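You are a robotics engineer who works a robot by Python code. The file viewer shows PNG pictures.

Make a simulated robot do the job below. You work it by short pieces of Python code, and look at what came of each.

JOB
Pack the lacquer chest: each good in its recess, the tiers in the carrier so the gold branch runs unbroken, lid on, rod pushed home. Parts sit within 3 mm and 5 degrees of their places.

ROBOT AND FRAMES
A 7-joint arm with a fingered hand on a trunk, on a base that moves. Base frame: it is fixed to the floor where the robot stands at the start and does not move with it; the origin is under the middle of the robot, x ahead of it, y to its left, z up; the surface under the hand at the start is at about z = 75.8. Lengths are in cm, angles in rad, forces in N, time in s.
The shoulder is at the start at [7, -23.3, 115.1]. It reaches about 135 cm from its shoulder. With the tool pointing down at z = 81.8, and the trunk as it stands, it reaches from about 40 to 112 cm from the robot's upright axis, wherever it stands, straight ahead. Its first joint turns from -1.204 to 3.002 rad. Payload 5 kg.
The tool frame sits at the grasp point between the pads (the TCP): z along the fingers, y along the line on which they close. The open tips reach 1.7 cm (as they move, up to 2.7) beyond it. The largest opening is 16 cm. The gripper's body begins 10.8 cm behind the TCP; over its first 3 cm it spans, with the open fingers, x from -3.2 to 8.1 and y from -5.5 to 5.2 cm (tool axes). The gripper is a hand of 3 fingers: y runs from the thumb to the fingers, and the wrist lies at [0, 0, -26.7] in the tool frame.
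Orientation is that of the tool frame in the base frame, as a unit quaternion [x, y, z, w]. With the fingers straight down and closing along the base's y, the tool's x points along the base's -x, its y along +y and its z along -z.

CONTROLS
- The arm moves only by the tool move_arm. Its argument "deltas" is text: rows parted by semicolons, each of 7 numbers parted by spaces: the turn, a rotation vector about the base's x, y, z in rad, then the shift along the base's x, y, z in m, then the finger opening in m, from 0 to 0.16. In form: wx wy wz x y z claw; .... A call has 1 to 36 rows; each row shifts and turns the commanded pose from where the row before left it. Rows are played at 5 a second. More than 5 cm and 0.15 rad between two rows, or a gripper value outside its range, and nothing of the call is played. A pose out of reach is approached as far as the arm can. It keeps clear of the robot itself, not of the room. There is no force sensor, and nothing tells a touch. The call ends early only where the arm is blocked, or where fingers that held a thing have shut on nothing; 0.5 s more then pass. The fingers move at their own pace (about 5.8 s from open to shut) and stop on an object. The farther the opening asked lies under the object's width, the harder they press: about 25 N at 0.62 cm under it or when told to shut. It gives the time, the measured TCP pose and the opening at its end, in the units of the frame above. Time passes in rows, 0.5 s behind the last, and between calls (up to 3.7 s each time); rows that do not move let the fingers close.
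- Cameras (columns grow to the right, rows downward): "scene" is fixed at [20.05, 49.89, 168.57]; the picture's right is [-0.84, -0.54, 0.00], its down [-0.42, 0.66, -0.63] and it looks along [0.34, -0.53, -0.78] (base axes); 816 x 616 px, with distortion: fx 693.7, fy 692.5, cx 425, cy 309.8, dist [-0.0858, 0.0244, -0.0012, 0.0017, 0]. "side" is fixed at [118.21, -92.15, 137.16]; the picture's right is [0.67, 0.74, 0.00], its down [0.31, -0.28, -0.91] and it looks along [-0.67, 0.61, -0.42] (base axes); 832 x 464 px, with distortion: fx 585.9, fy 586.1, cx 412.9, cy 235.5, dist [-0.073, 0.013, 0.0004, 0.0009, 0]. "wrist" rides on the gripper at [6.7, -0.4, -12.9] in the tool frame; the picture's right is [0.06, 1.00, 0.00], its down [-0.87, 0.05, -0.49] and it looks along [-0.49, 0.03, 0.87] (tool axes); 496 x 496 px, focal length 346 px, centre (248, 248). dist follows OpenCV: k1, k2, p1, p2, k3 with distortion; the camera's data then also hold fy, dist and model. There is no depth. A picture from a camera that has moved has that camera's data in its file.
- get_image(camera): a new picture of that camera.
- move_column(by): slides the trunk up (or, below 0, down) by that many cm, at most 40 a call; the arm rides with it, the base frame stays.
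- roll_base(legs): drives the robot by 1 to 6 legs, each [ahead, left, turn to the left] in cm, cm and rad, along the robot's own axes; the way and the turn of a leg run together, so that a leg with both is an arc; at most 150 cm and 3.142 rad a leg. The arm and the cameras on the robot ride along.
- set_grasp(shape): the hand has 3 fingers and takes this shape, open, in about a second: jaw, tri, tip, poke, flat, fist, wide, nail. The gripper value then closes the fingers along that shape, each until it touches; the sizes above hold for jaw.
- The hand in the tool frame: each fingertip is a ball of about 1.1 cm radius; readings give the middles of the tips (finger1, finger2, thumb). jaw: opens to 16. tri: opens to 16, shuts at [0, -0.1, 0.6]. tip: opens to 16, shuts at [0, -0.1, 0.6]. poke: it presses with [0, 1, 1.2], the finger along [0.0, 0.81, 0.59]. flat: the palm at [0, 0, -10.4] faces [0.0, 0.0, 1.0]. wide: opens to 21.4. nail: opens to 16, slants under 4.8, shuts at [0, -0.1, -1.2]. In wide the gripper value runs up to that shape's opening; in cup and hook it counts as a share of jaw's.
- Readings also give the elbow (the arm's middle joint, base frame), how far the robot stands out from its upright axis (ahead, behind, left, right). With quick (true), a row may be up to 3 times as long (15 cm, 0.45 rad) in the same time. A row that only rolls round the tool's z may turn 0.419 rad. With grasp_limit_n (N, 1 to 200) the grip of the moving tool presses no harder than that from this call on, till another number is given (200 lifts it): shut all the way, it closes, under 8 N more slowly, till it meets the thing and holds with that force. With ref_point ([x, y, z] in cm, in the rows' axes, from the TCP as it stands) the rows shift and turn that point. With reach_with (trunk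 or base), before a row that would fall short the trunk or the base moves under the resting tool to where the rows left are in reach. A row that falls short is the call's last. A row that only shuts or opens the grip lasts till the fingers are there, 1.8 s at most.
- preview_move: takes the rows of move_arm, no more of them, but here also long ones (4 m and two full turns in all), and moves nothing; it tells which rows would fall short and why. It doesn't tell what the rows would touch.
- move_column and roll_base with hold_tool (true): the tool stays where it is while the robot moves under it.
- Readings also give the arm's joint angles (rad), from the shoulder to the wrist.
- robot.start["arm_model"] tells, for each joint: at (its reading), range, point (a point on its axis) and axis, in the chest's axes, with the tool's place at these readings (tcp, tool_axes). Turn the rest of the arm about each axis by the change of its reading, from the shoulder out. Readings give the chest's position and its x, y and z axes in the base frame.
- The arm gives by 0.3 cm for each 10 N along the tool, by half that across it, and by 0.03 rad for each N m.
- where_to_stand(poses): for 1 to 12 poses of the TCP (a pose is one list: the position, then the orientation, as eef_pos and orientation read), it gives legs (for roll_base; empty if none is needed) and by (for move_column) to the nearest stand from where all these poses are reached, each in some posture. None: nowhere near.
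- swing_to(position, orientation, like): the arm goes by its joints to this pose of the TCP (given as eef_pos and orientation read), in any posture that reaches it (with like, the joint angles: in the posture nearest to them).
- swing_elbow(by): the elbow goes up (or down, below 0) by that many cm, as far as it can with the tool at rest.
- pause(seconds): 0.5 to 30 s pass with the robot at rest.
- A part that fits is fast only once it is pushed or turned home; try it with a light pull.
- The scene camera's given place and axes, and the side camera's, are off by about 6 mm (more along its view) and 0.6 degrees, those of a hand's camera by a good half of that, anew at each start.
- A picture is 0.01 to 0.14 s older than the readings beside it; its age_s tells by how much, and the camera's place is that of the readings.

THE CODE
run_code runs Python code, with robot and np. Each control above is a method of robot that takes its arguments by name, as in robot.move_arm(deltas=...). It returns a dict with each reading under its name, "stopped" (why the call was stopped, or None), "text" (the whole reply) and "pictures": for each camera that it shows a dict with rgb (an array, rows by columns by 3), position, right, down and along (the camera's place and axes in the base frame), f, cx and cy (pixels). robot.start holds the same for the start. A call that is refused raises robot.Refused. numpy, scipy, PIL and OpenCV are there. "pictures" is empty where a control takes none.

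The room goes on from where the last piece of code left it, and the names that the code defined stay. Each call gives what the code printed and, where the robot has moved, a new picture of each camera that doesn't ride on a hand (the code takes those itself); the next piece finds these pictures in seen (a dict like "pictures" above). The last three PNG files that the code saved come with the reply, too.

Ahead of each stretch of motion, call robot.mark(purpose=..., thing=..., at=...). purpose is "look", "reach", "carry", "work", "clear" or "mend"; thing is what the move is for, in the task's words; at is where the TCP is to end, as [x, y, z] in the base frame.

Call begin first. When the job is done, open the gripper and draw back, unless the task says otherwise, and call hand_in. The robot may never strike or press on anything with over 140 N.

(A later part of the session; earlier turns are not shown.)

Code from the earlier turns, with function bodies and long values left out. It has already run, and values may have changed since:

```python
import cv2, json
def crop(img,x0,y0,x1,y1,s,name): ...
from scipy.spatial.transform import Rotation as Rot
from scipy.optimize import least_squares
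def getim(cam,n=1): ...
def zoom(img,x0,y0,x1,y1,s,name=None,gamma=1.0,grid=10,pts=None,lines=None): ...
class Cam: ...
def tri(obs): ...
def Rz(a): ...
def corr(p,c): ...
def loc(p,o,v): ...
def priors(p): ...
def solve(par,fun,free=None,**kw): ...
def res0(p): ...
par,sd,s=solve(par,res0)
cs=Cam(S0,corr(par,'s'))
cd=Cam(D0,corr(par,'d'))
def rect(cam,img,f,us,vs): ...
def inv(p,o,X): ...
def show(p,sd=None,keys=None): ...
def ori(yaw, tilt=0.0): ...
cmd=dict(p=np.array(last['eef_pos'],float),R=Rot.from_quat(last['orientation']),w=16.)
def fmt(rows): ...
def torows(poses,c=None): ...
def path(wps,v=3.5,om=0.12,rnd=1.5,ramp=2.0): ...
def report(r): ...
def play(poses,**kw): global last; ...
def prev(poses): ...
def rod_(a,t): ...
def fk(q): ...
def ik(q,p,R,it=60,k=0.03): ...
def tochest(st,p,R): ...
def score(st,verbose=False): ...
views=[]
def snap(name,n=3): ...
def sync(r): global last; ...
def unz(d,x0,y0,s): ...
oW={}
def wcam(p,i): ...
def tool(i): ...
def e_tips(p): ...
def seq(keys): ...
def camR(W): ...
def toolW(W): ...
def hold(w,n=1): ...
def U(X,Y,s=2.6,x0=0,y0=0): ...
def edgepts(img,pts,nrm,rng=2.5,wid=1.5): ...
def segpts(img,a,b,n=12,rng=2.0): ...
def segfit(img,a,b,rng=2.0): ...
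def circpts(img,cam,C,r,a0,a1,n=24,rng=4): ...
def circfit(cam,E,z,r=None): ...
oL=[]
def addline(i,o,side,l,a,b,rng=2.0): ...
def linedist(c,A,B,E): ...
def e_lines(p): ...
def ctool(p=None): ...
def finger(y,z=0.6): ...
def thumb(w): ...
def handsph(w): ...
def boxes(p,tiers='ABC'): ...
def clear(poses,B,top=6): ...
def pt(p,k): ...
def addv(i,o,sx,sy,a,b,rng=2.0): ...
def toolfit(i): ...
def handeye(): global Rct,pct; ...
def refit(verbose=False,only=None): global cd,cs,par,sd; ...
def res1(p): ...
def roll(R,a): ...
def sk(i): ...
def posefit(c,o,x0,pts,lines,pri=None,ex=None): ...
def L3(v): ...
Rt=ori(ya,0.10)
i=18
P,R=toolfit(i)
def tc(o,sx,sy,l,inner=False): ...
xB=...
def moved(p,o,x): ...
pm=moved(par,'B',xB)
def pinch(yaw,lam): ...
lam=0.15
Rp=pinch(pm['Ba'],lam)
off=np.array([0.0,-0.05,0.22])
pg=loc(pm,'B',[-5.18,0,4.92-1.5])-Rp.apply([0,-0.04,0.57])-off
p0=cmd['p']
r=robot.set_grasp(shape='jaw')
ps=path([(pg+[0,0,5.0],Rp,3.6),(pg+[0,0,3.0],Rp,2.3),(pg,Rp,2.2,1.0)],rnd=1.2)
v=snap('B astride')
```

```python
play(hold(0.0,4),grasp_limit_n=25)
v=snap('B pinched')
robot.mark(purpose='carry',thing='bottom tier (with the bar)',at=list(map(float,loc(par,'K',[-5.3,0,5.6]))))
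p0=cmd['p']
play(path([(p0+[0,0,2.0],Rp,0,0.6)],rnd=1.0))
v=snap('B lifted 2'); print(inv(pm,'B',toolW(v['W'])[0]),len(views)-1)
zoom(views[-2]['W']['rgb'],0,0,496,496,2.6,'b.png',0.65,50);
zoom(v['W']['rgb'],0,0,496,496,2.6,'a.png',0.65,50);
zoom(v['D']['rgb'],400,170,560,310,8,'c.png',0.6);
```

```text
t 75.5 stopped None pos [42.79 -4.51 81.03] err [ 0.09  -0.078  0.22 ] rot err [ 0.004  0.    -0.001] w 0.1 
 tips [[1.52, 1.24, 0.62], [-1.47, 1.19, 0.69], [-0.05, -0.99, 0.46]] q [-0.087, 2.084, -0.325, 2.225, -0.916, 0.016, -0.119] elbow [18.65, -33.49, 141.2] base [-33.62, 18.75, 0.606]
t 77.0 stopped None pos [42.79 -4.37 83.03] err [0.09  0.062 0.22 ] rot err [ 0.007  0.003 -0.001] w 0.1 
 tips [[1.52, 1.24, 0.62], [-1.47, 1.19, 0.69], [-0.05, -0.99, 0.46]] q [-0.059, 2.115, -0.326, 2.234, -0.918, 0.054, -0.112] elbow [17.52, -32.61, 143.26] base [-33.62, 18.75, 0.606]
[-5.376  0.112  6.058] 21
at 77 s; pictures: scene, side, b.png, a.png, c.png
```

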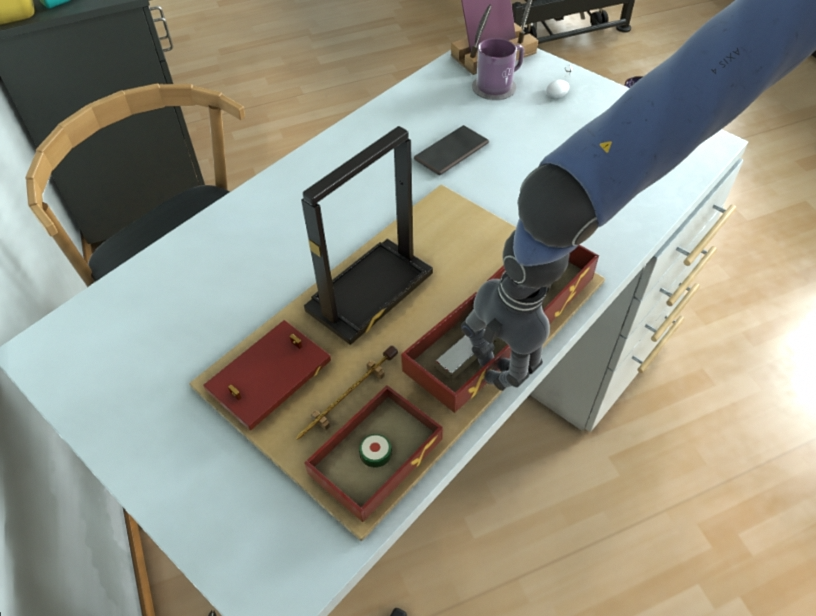

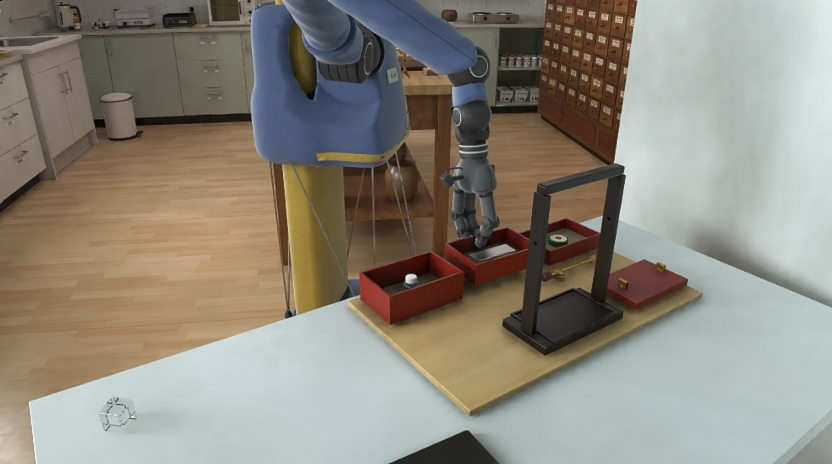

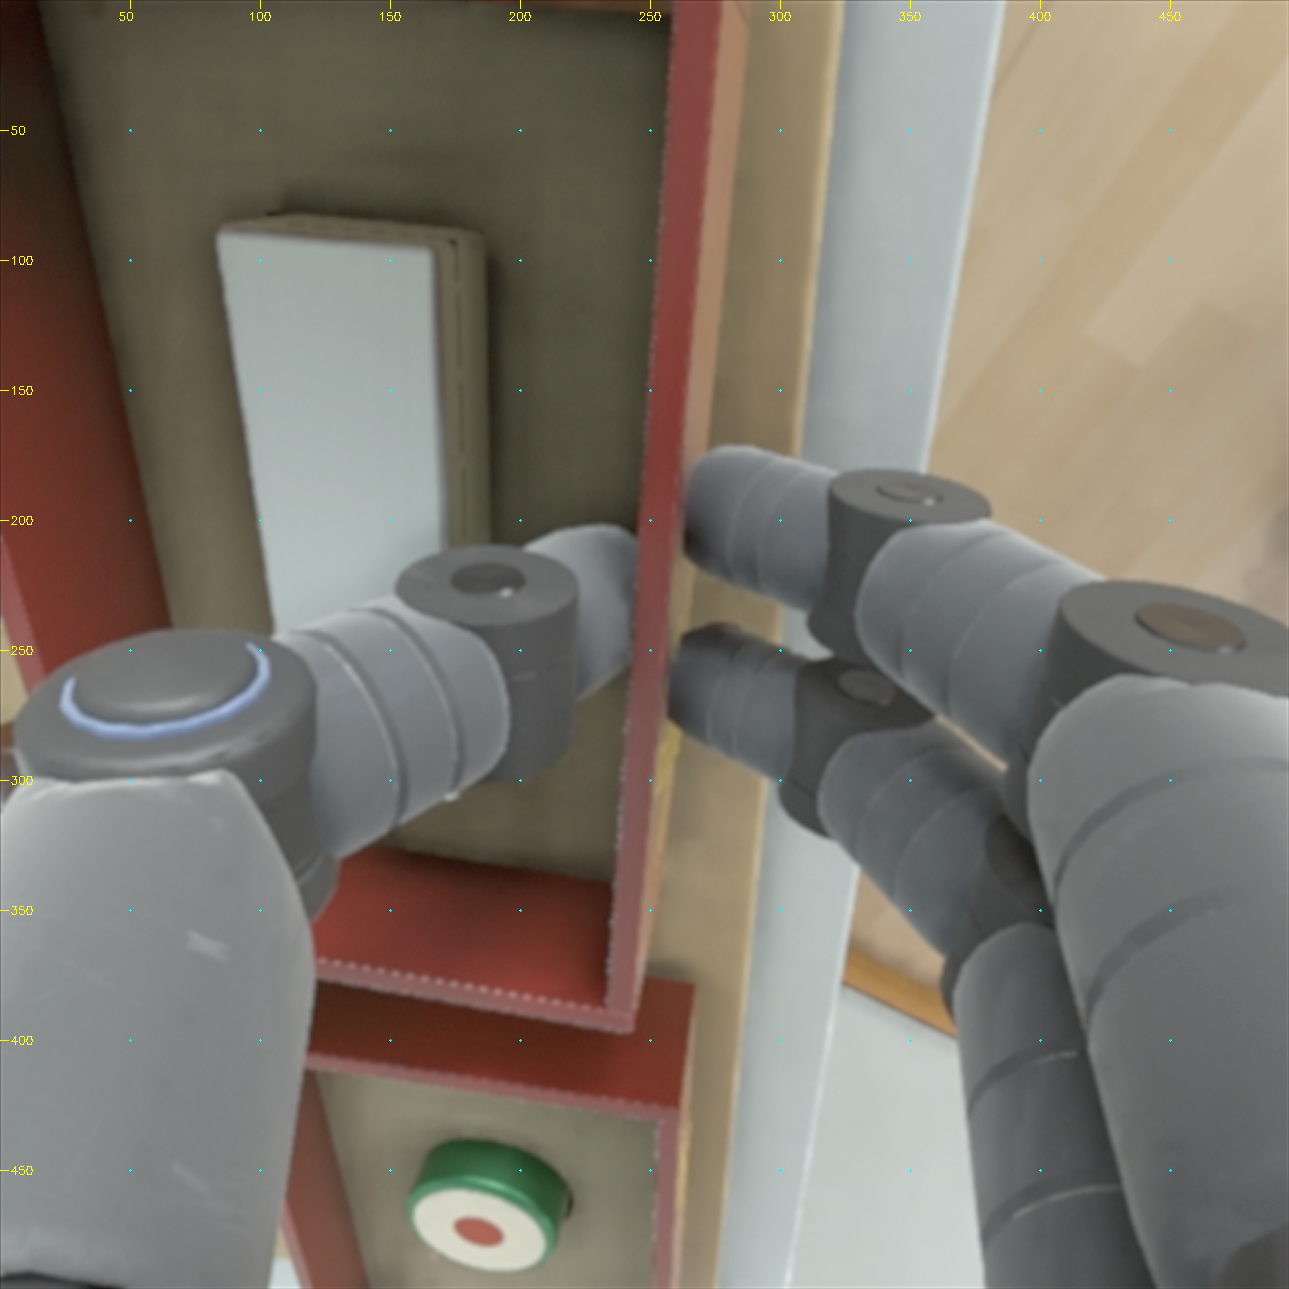

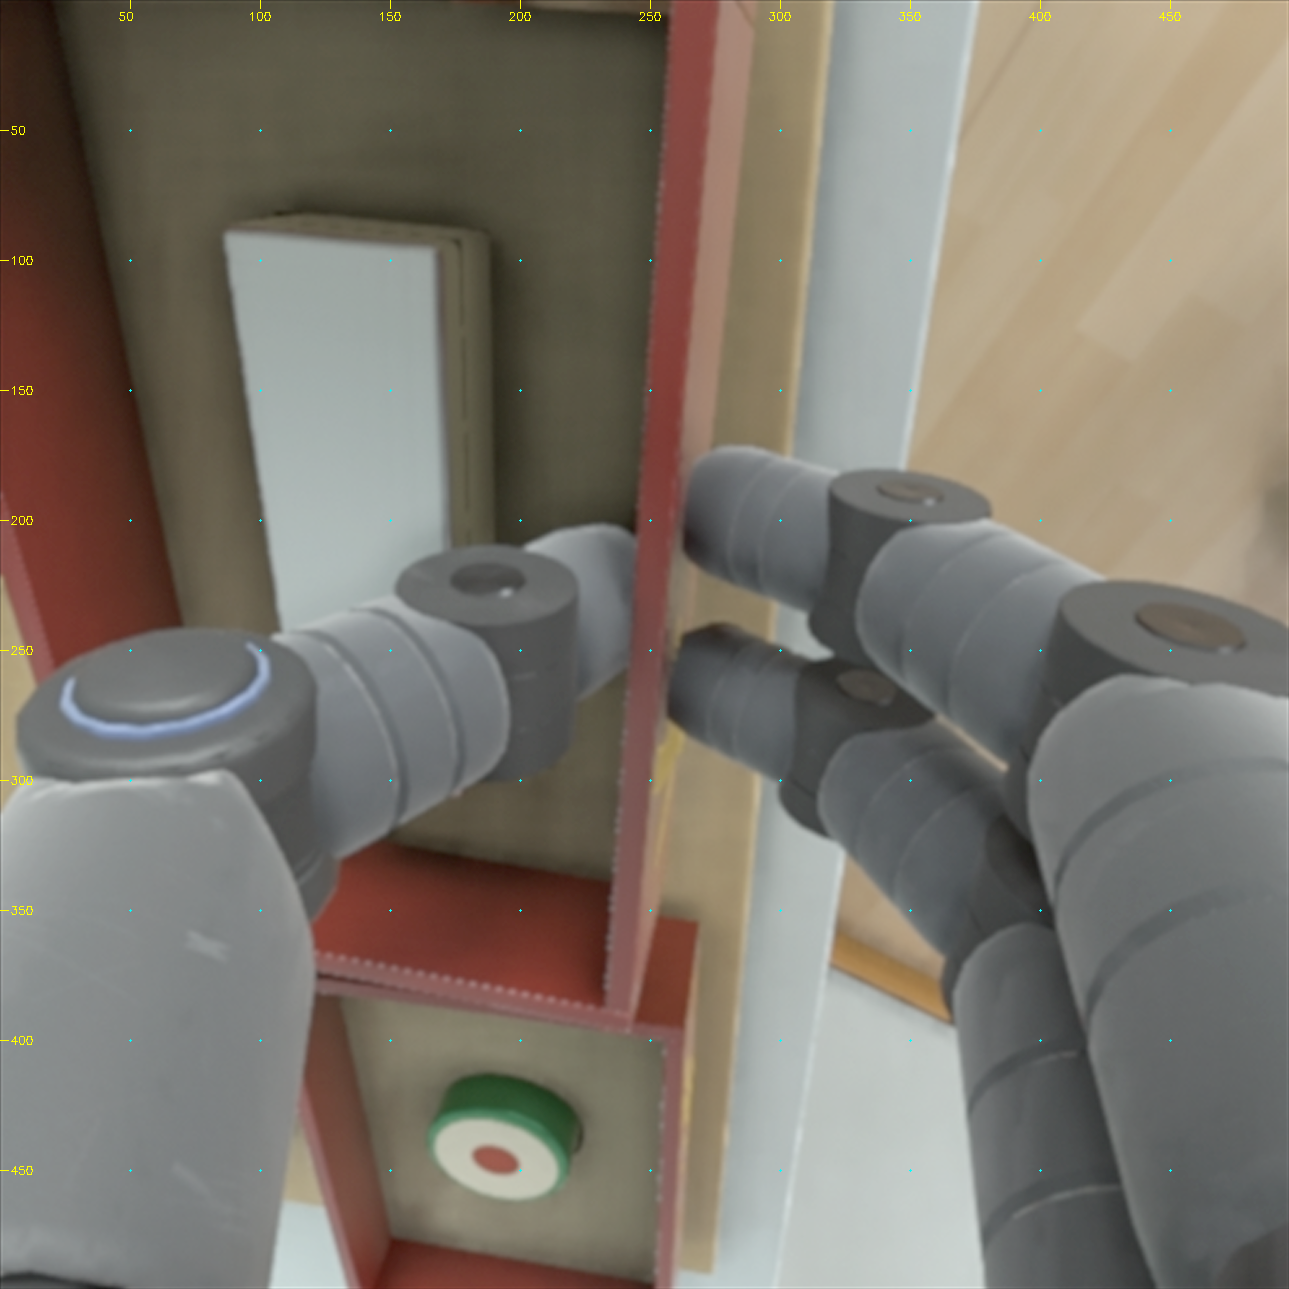

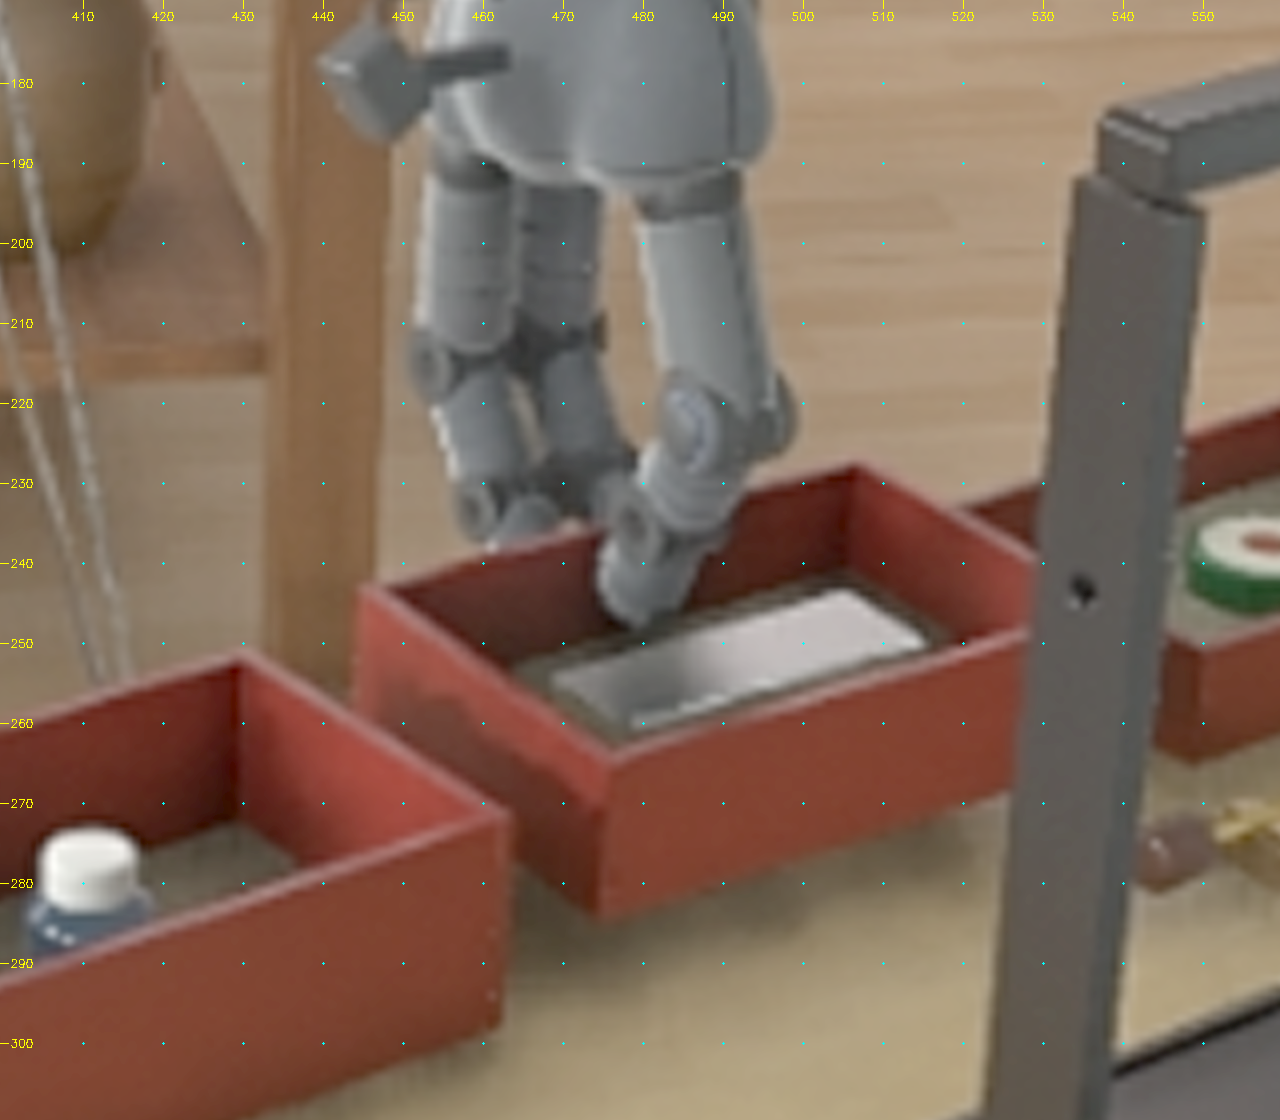

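```python
def undist(c,E):
    if not c.d.any(): return E
    K=np.array([[c.fx,0,c.cx],[0,c.fy,c.cy],[0,0,1]]); n=cv2.undistortPoints(np.array(E,float).reshape(-1,1,2),K,c.d).reshape(-1,2)
    return n*c.fx+[c.cx,c.cy]
def fit2(i,o,x0,pts,lines,pri=None,quiet=False):
    # pts: (cam,v,uv); lines: (cam,a,b,E); cam in 'w','s','d'
    def T(x,v): return loc(par,o,x[:3]+Rot.from_rotvec(x[3:6]).apply(v))
    def f(x):
        p=dict(par); p.update(zip(sk(i),x[6:])); C={'w':wcam(p,i),'s':cs,'d':cd}; r=[]
        for k,v,uv in pts: r+=list((C[k].proj(T(x,v))-uv)/(.7 if k=='w' else .45))
        for k,a,b,E in lines: r+=list(linedist(C[k],T(x,a),T(x,b),undist(C[k],E))/(.45 if k=='w' else .3))
        for k,v in oW.get(i,{}).items(): r+=list((C['w'].proj(pt(p,k))-v)/0.6)
        for j,a,b,E in oL:
            if j==i: r+=list(linedist(C['w'],pt(p,a),pt(p,b),E)/0.4)
        r+=list((x[6:]-[-.02,0,.04,0,0,0])/np.array([.07,.07,.07,.0012,.0012,.0012]))
        if pri is not None: r+=list((x[:6]-np.array(x0))/np.array(pri))
        return r
    s=least_squares(f,np.r_[np.array(x0,float),np.zeros(6)],loss='soft_l1',f_scale=2,x_scale=[1,1,1,.1,.1,.1,1,1,1,.05,.05,.05])
    par.update(zip(sk(i),s.x[6:]))
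    if not quiet: print('pose',s.x[:6],'sd',np.sqrt(np.diag(np.linalg.inv(s.jac.T@s.jac)))[:6],'\nres',np.round(s.fun,1))
    return s.x[:6]
def inhand(i,o,x):
    P,R=toolfit(i); X=loc(par,o,x[:3]); Q=Rot.from_rotvec([0,0,par[o+'a']])*Rot.from_rotvec(x[3:6])
    print('tool err',P-views[i]['cmd']['p'],(R*views[i]['cmd']['R'].inv()).as_rotvec())
    return R.inv().apply(X-P),R.inv()*Q
def toolfor(g,o,v,rv=(0,0,0)):
    Q=Rot.from_rotvec([0,0,par[o+'a']])*Rot.from_rotvec(rv); R=Q*g[1].inv(); return loc(par,o,v)-R.apply(g[0]),R
def poseof(g,i,o):
    P,R=toolfit(i); return np.r_[inv(par,o,P+R.apply(g[0])),(Rot.from_rotvec([0,0,-par[o+'a']])*R*g[1]).as_rotvec()]
SD={'+x':((1,-1),(1,1)),'-x':((-1,-1),(-1,1)),'+y':((-1,1),(1,1)),'-y':((-1,-1),(1,-1))}
def wl(i,o,side,l,inner,a,b,rng=2.0):
    return ('w',tc(o,*SD[side][0],l,inner),tc(o,*SD[side][1],l,inner),segfit(views[i]['W']['rgb'],U(*a),U(*b),rng))
i=21
oW[i]=unz({('C',-1,-1,'b'):(700,923),('C',-1,-1,'t'):(686,1028),('M',-1,1,'t'):(708,1275),('Ci',1,1,'b'):(392,1238)},0,0,2.6)
Z=lambda X,Y:U(X,Y,8,400,170)
ptsB=[('w',tc('B',-1,1,'t'),U(630,1033))]
lnB=[wl(i,'B','-x','t',True,(670,20),(639,510)),wl(i,'B','-x','t',True,(625,690),(606,990)),wl(i,'B','+x','b',True,(52,10),(182,615)),wl(i,'B','+x','t',False,(2,578),(28,680)),wl(i,'B','+y','b',True,(400,845),(600,881)),wl(i,'B','+y','t',False,(330,977),(560,1020),1.5)]
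x=fit2(i,'B',[.3,0,1.9,0,.03,-.05],ptsB+[('d',tc('B',-1,-1,'t'),Z(357,587)),('d',tc('B',-1,1,'t'),Z(860,461)),('d',tc('B',1,-1,'t'),Z(612,767)),('d',tc('B',1,-1,'b'),Z(601,921))],lnB)
gB=inhand(i,'B',x); print(gB[0],gB[1].as_rotvec())
```

```text
pose [ 0.054  0.036  1.844  0.001  0.021 -0.053] sd [0.034 0.05  0.041 0.004 0.004 0.002] 
res [-0.7 -0.3  1.6  0.4  1.  -1.6 -0.1 -1.4 -0.2  0.  -0.1 -0.2 -0.2  0.8  0.9  1.6 -0.9 -0.8  0.2 -0.4  0.7 -1.1 -0.4 -1.3 -0.8  1.4  3.   1.4  0.5 -1.   1.1
 -1.5  0.1  0.   1.3 -0.4]
tool err [-0.124  0.009  0.197] [ 0.008  0.003 -0.001]
[-0.055 -4.518  4.817] [ 2.134 -2.129  0.17 ]
at 77 s; pictures: none, as the robot has not moved
```

```python
roff=Rot.from_rotvec([0.005,0.001,-0.001]); off=np.array([-0.08,-0.02,0.2])
def cmdfor(g,o,v,rv=(0,0,0)):
    P,R=toolfor(g,o,v,rv); return P-off,roff.inv()*R
p1,R1=cmdfor(gB,'K',[-18.5,1.0,4.3]); p2,R2=cmdfor(gB,'K',[-12,0,4.2]); p3,R3=cmdfor(gB,'K',[-7.4,0,3.7])
ps=path([(cmd['p']+[0.3,0,1.8],R1,0,1.2),(p1,R1,0),(p2,R2,0),(p3,R3,0,1.5)],v=2.0)
clear(ps+[(*cmdfor(gB,'K',[0,0,1.6]),0)],boxes(par,'AC'))
play(ps)
v=snap('B before posts'); print(len(views)-1)
zoom(v['W']['rgb'],0,0,496,496,2.6,'a.png',0.65,50);
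zoom(v['S']['rgb'],295,210,475,380,7,'b.png',0.6);
zoom(v['D']['rgb'],460,230,640,370,8,'c.png',0.6);
```

```text
14 rows [('Kbase', (2.16, 13, [1.5, 1.0, 0.6])), ('mat', (3.59, 13, [1.5, 1.0, 0.6])), ('bar', (3.95, 13, [0.0, 0.0, -23.5])), ('post-1', (4.01, 13, [7.2, -0.4, -13.8])), ('post1', (6.63, 13, [0.0, -2.9, -12.8])), ('Ax1', (8.06, 8, [1.5, 1.0, 0.6]))]
t 79.9 stopped None pos [57.03 -8.35 84.79] err [ 0.097 -0.176  0.235] rot err [0.004 0.003 0.   ] w 0.1 
 tips [[1.52, 1.24, 0.62], [-1.47, 1.19, 0.69], [-0.05, -0.99, 0.46]] q [-0.211, 2.108, -0.229, 1.901, -0.897, 0.194, -0.37] elbow [21.14, -30.63, 142.11] base [-33.62, 18.75, 0.606]
22
at 80 s; pictures: scene, side, a.png, b.png, c.png
```

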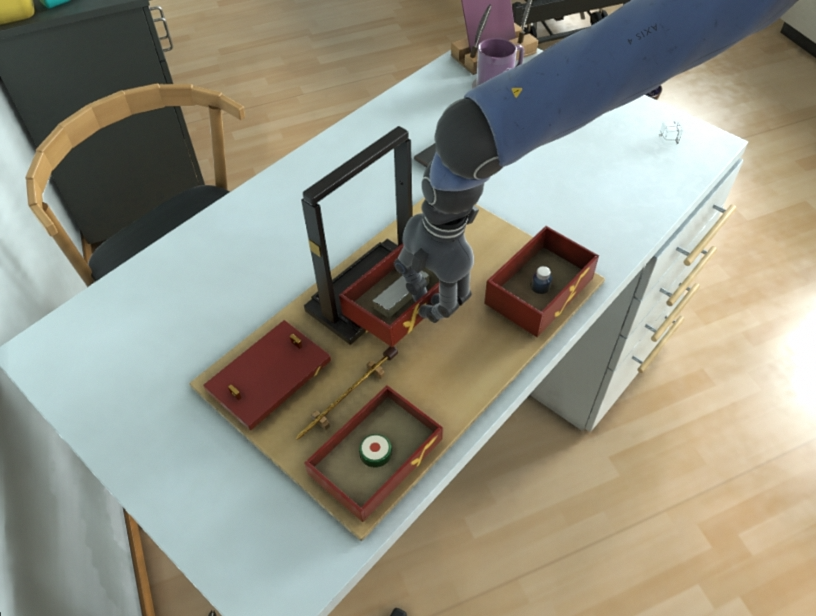

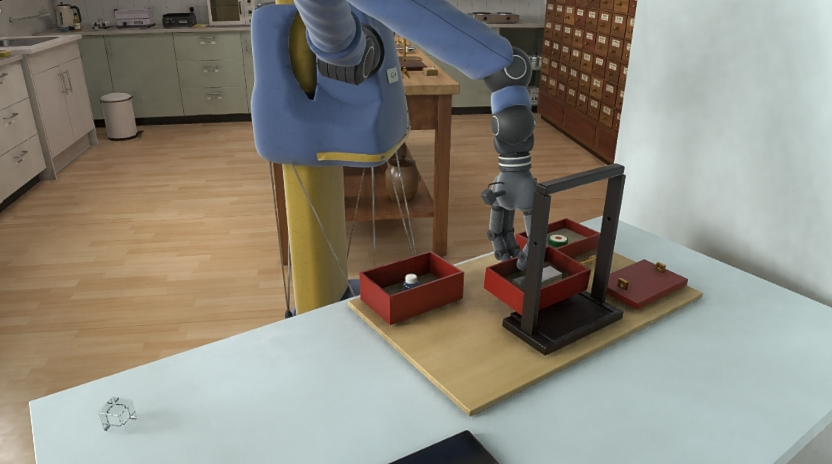

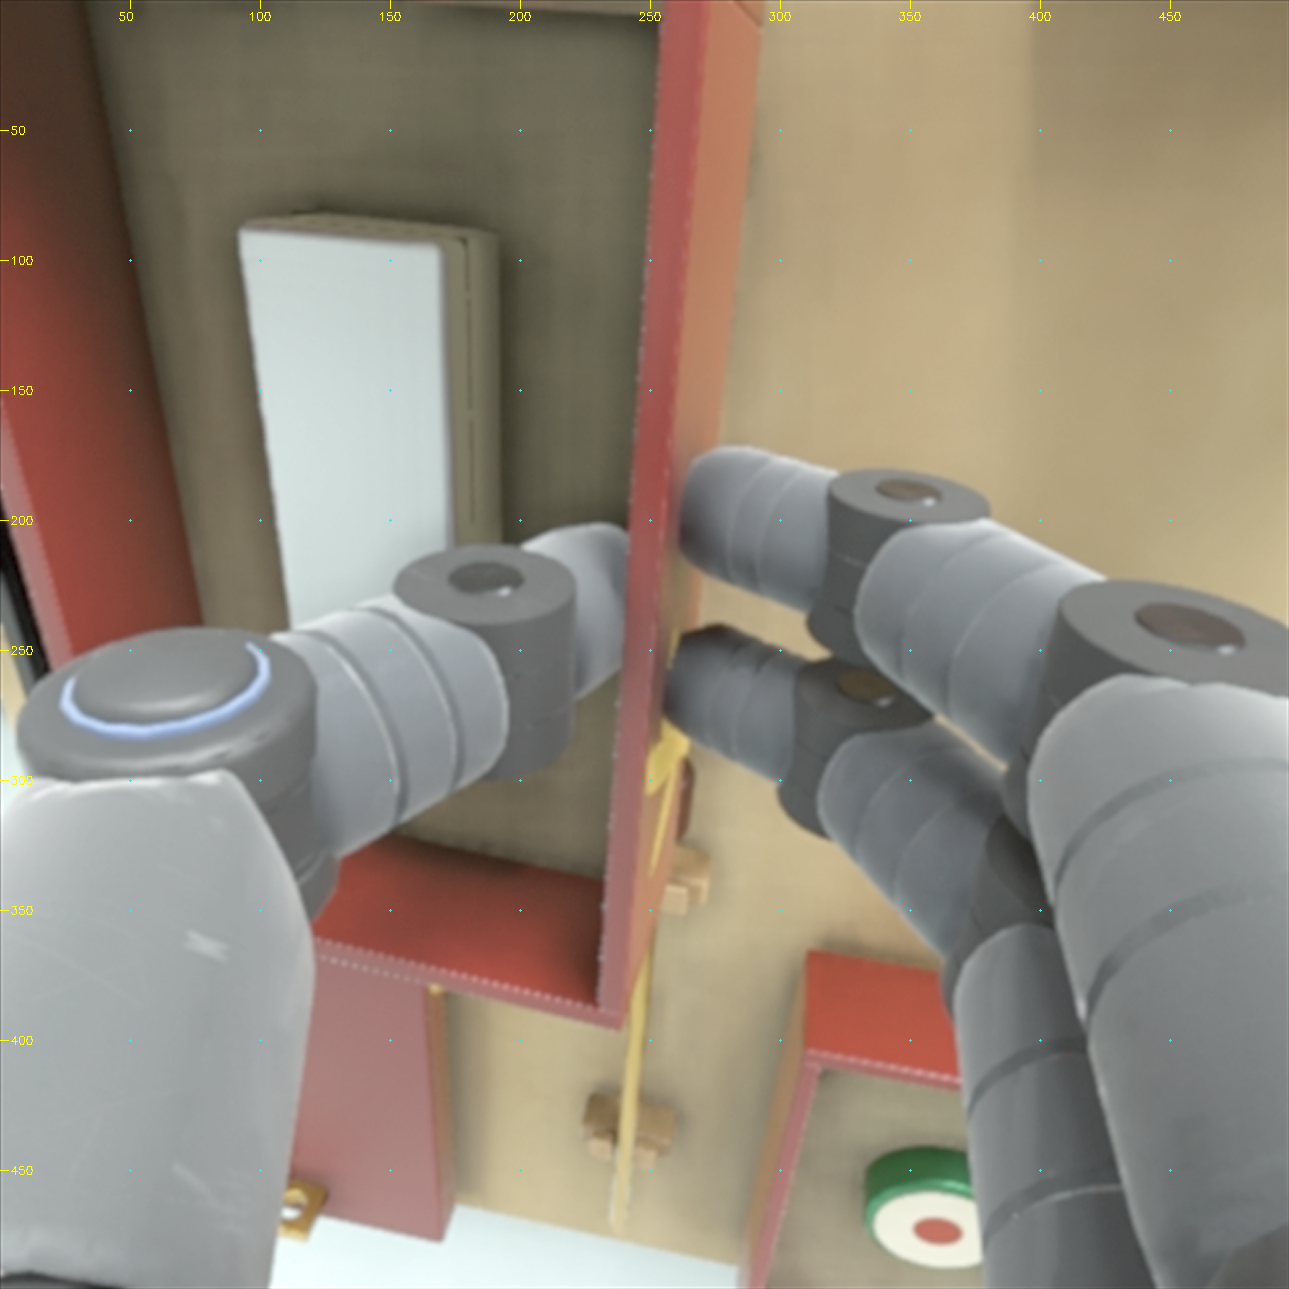

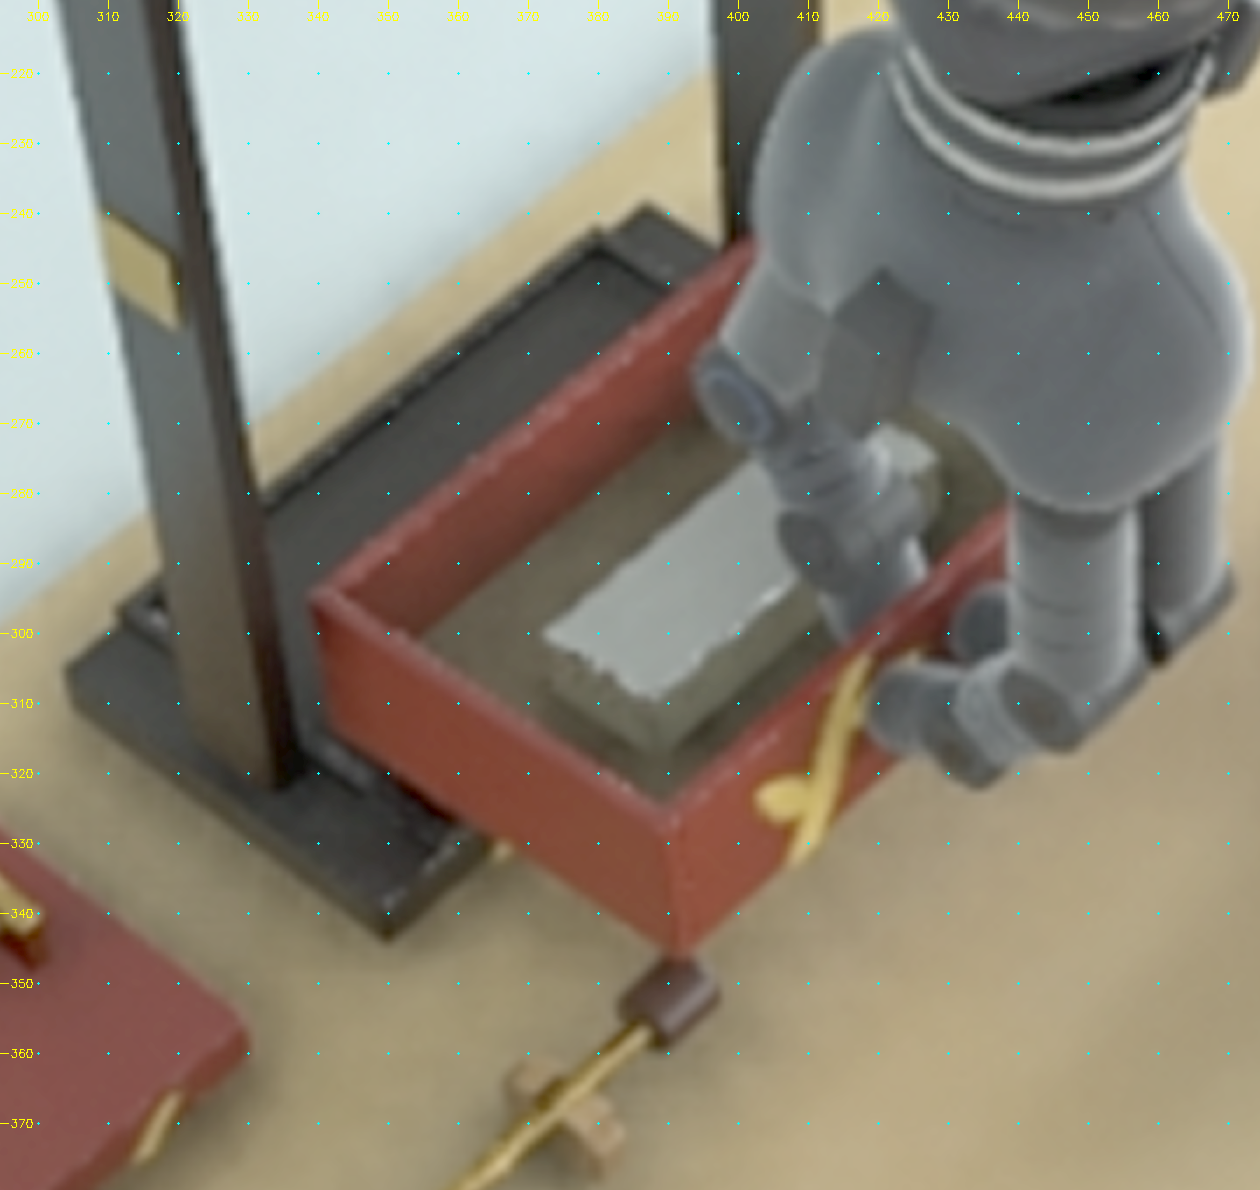

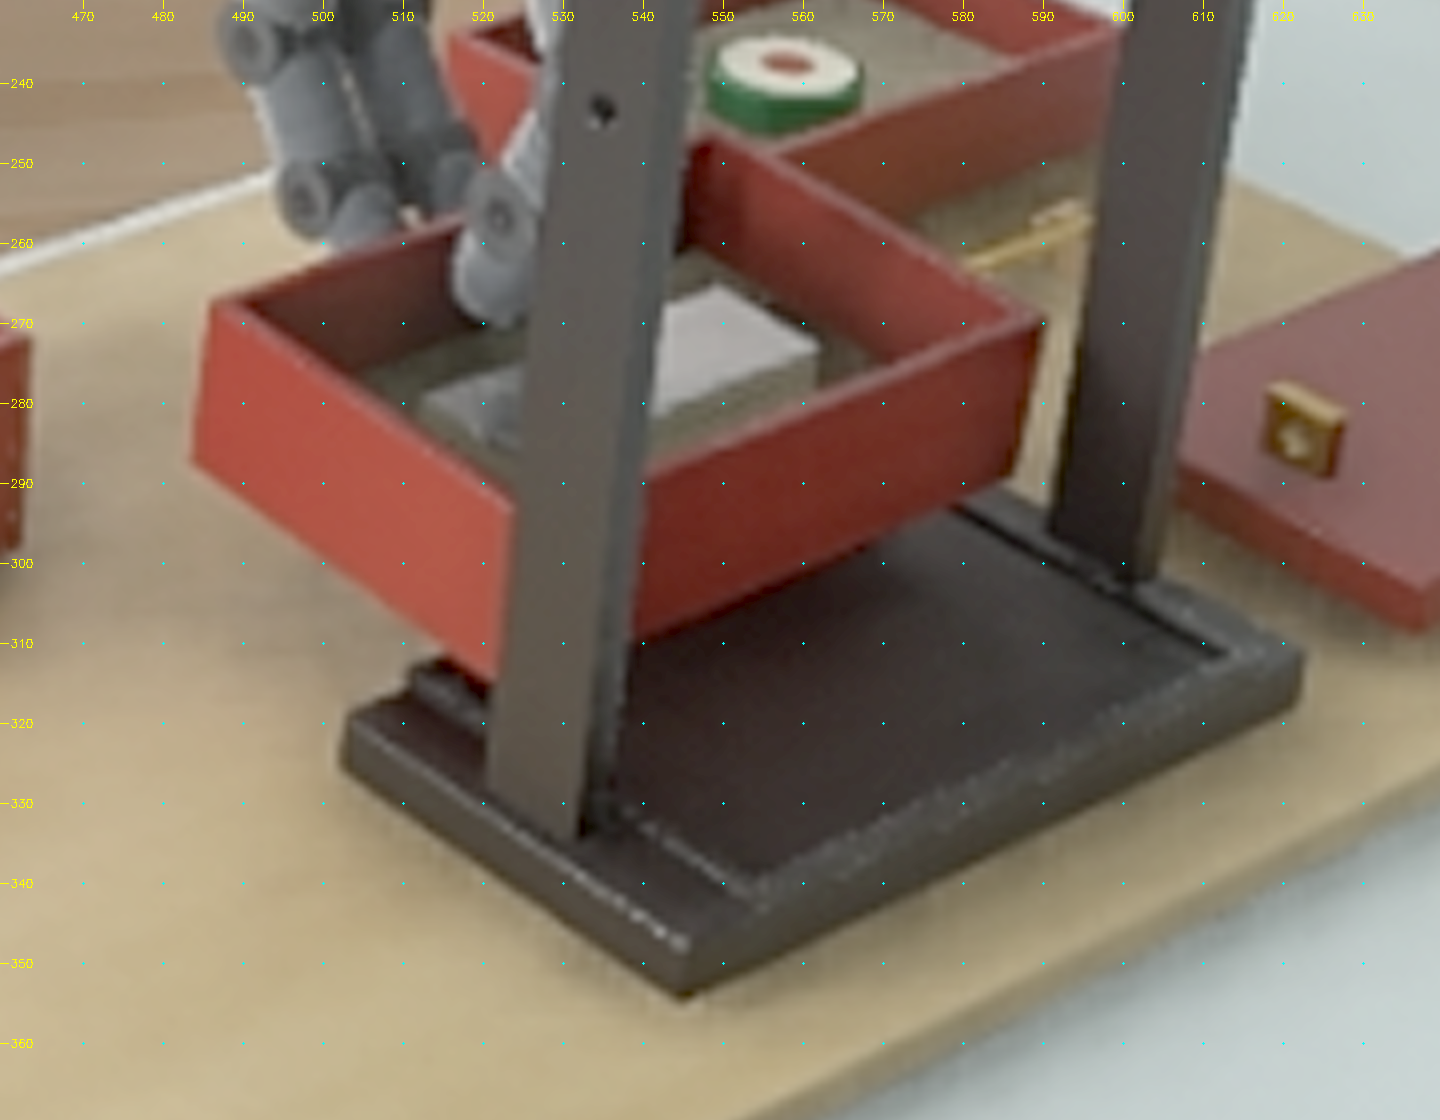

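```python
i=22
w2=getim('wrist',2); print('change',np.abs(w2['rgb'].astype(float)-views[i]['W']['rgb']).mean(),cv2.phaseCorrelate(cv2.cvtColor(w2['rgb'][60:200,60:200],cv2.COLOR_RGB2GRAY).astype(float),cv2.cvtColor(views[i]['W']['rgb'][60:200,60:200],cv2.COLOR_RGB2GRAY).astype(float)))
oW[i]=unz({('C',1,-1,'b'):(808,950),('C',1,-1,'t'):(805,1051),('L',-1,1,'t'):(443,1243),('L',-1,1,'b'):(456,1208)},0,0,2.6)
ZS=lambda X,Y:U(X,Y,7,295,210); ZD=lambda X,Y:U(X,Y,8,460,230)
ptsB=[('w',tc('B',-1,1,'t'),U(621,1031)),('s',tc('B',1,1,'t'),ZS(309,595)),('s',tc('B',-1,1,'t'),ZS(668,830)),('s',tc('B',1,1,'b'),ZS(327,722)),('d',tc('B',-1,-1,'t'),ZD(210,300)),('d',tc('B',-1,-1,'b'),ZD(191,461)),('d',tc('B',1,1,'t'),ZD(1046,316)),('d',tc('B',1,1,'b'),ZD(1014,477))]
lnB=[wl(i,'B','-x','t',True,(660,30),(630,510)),wl(i,'B','-x','t',True,(618,690),(599,990)),wl(i,'B','+x','b',True,(92,40),(203,610)),wl(i,'B','+x','t',False,(3,495),(50,665)),wl(i,'B','+y','b',True,(400,840),(595,879)),wl(i,'B','+y','t',False,(450,989),(605,1027),1.5),wl(i,'B','-x','b',False,(760,50),(722,430))]
x=fit2(i,'K',[-7.4,0,3.5,0,.08,0],ptsB,lnB)
gB=inhand(i,'K',x); print(gB[0],gB[1].as_rotvec())
```

```text
change 1.5146494536940687 ((0.02925589519166749, 0.03148309879856015), 0.9686244411177628)
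pose [-7.512 -0.254  3.364  0.002  0.054 -0.001] sd [0.028 0.032 0.032 0.003 0.002 0.002] 
res [-0.1  0.5  0.5 -0.4 -1.2  0.6  3.   0.4 -0.6 -0.6 -0.1 -0.1  0.4 -1.3  0.3 -1.4  0.5  0.2 -0.4 -0.  -0.1 -0.1  0.7  0.4 -0.8 -1.2  0.6  0.8 -0.7 -1.1  0.6
  0.1  1.5  1.3 -0.8 -0.4 -1.4  0.2 -0.7  0.7 -0.2 -0.8 -0.2  0.6]
tool err [-0.061 -0.211  0.116] [0.002 0.003 0.001]
[ 0.013 -4.329  5.032] [ 2.112 -2.099  0.23 ]
at 80 s; pictures: none, as the robot has not moved
```

```python
def seterr(i):
    global off,roff
    P,R=toolfit(i); off=P-views[i]['cmd']['p']; roff=R*views[i]['cmd']['R'].inv()
seterr(i); off[1]=-0.17
p1,R1=cmdfor(gB,'K',[-6.9,0,3.7],[0,-.01,0]); p2,R2=cmdfor(gB,'K',[-3,0,3.4],[0,-.02,0]); p3,R3=cmdfor(gB,'K',[0,0,2.65],[0,-.025,0])
play(path([(p1,R1,0,0.7),(p2,R2,0),(p3,R3,0,1.2)],v=1.6,rnd=1.0))
v=snap('B above seat'); print(len(views)-1)
zoom(v['W']['rgb'],0,0,496,496,2.6,'a.png',0.65,50);
zoom(v['S']['rgb'],295,200,475,370,7,'b.png',0.6);
zoom(v['D']['rgb'],480,230,660,370,8,'c.png',0.6);
```

```text
t 81.8 stopped None pos [63.94 -8.99 83.64] err [-0.151 -0.029  0.214] rot err [0.004 0.002 0.001] w 0.1 
 tips [[1.52, 1.24, 0.62], [-1.47, 1.19, 0.69], [-0.02, -1.13, 0.48]] q [-0.337, 2.096, -0.148, 1.777, -0.848, 0.154, -0.415] elbow [23.59, -28.94, 139.92] base [-33.62, 18.75, 0.605]
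23
at 82 s; pictures: scene, side, a.png, b.png, c.png
```

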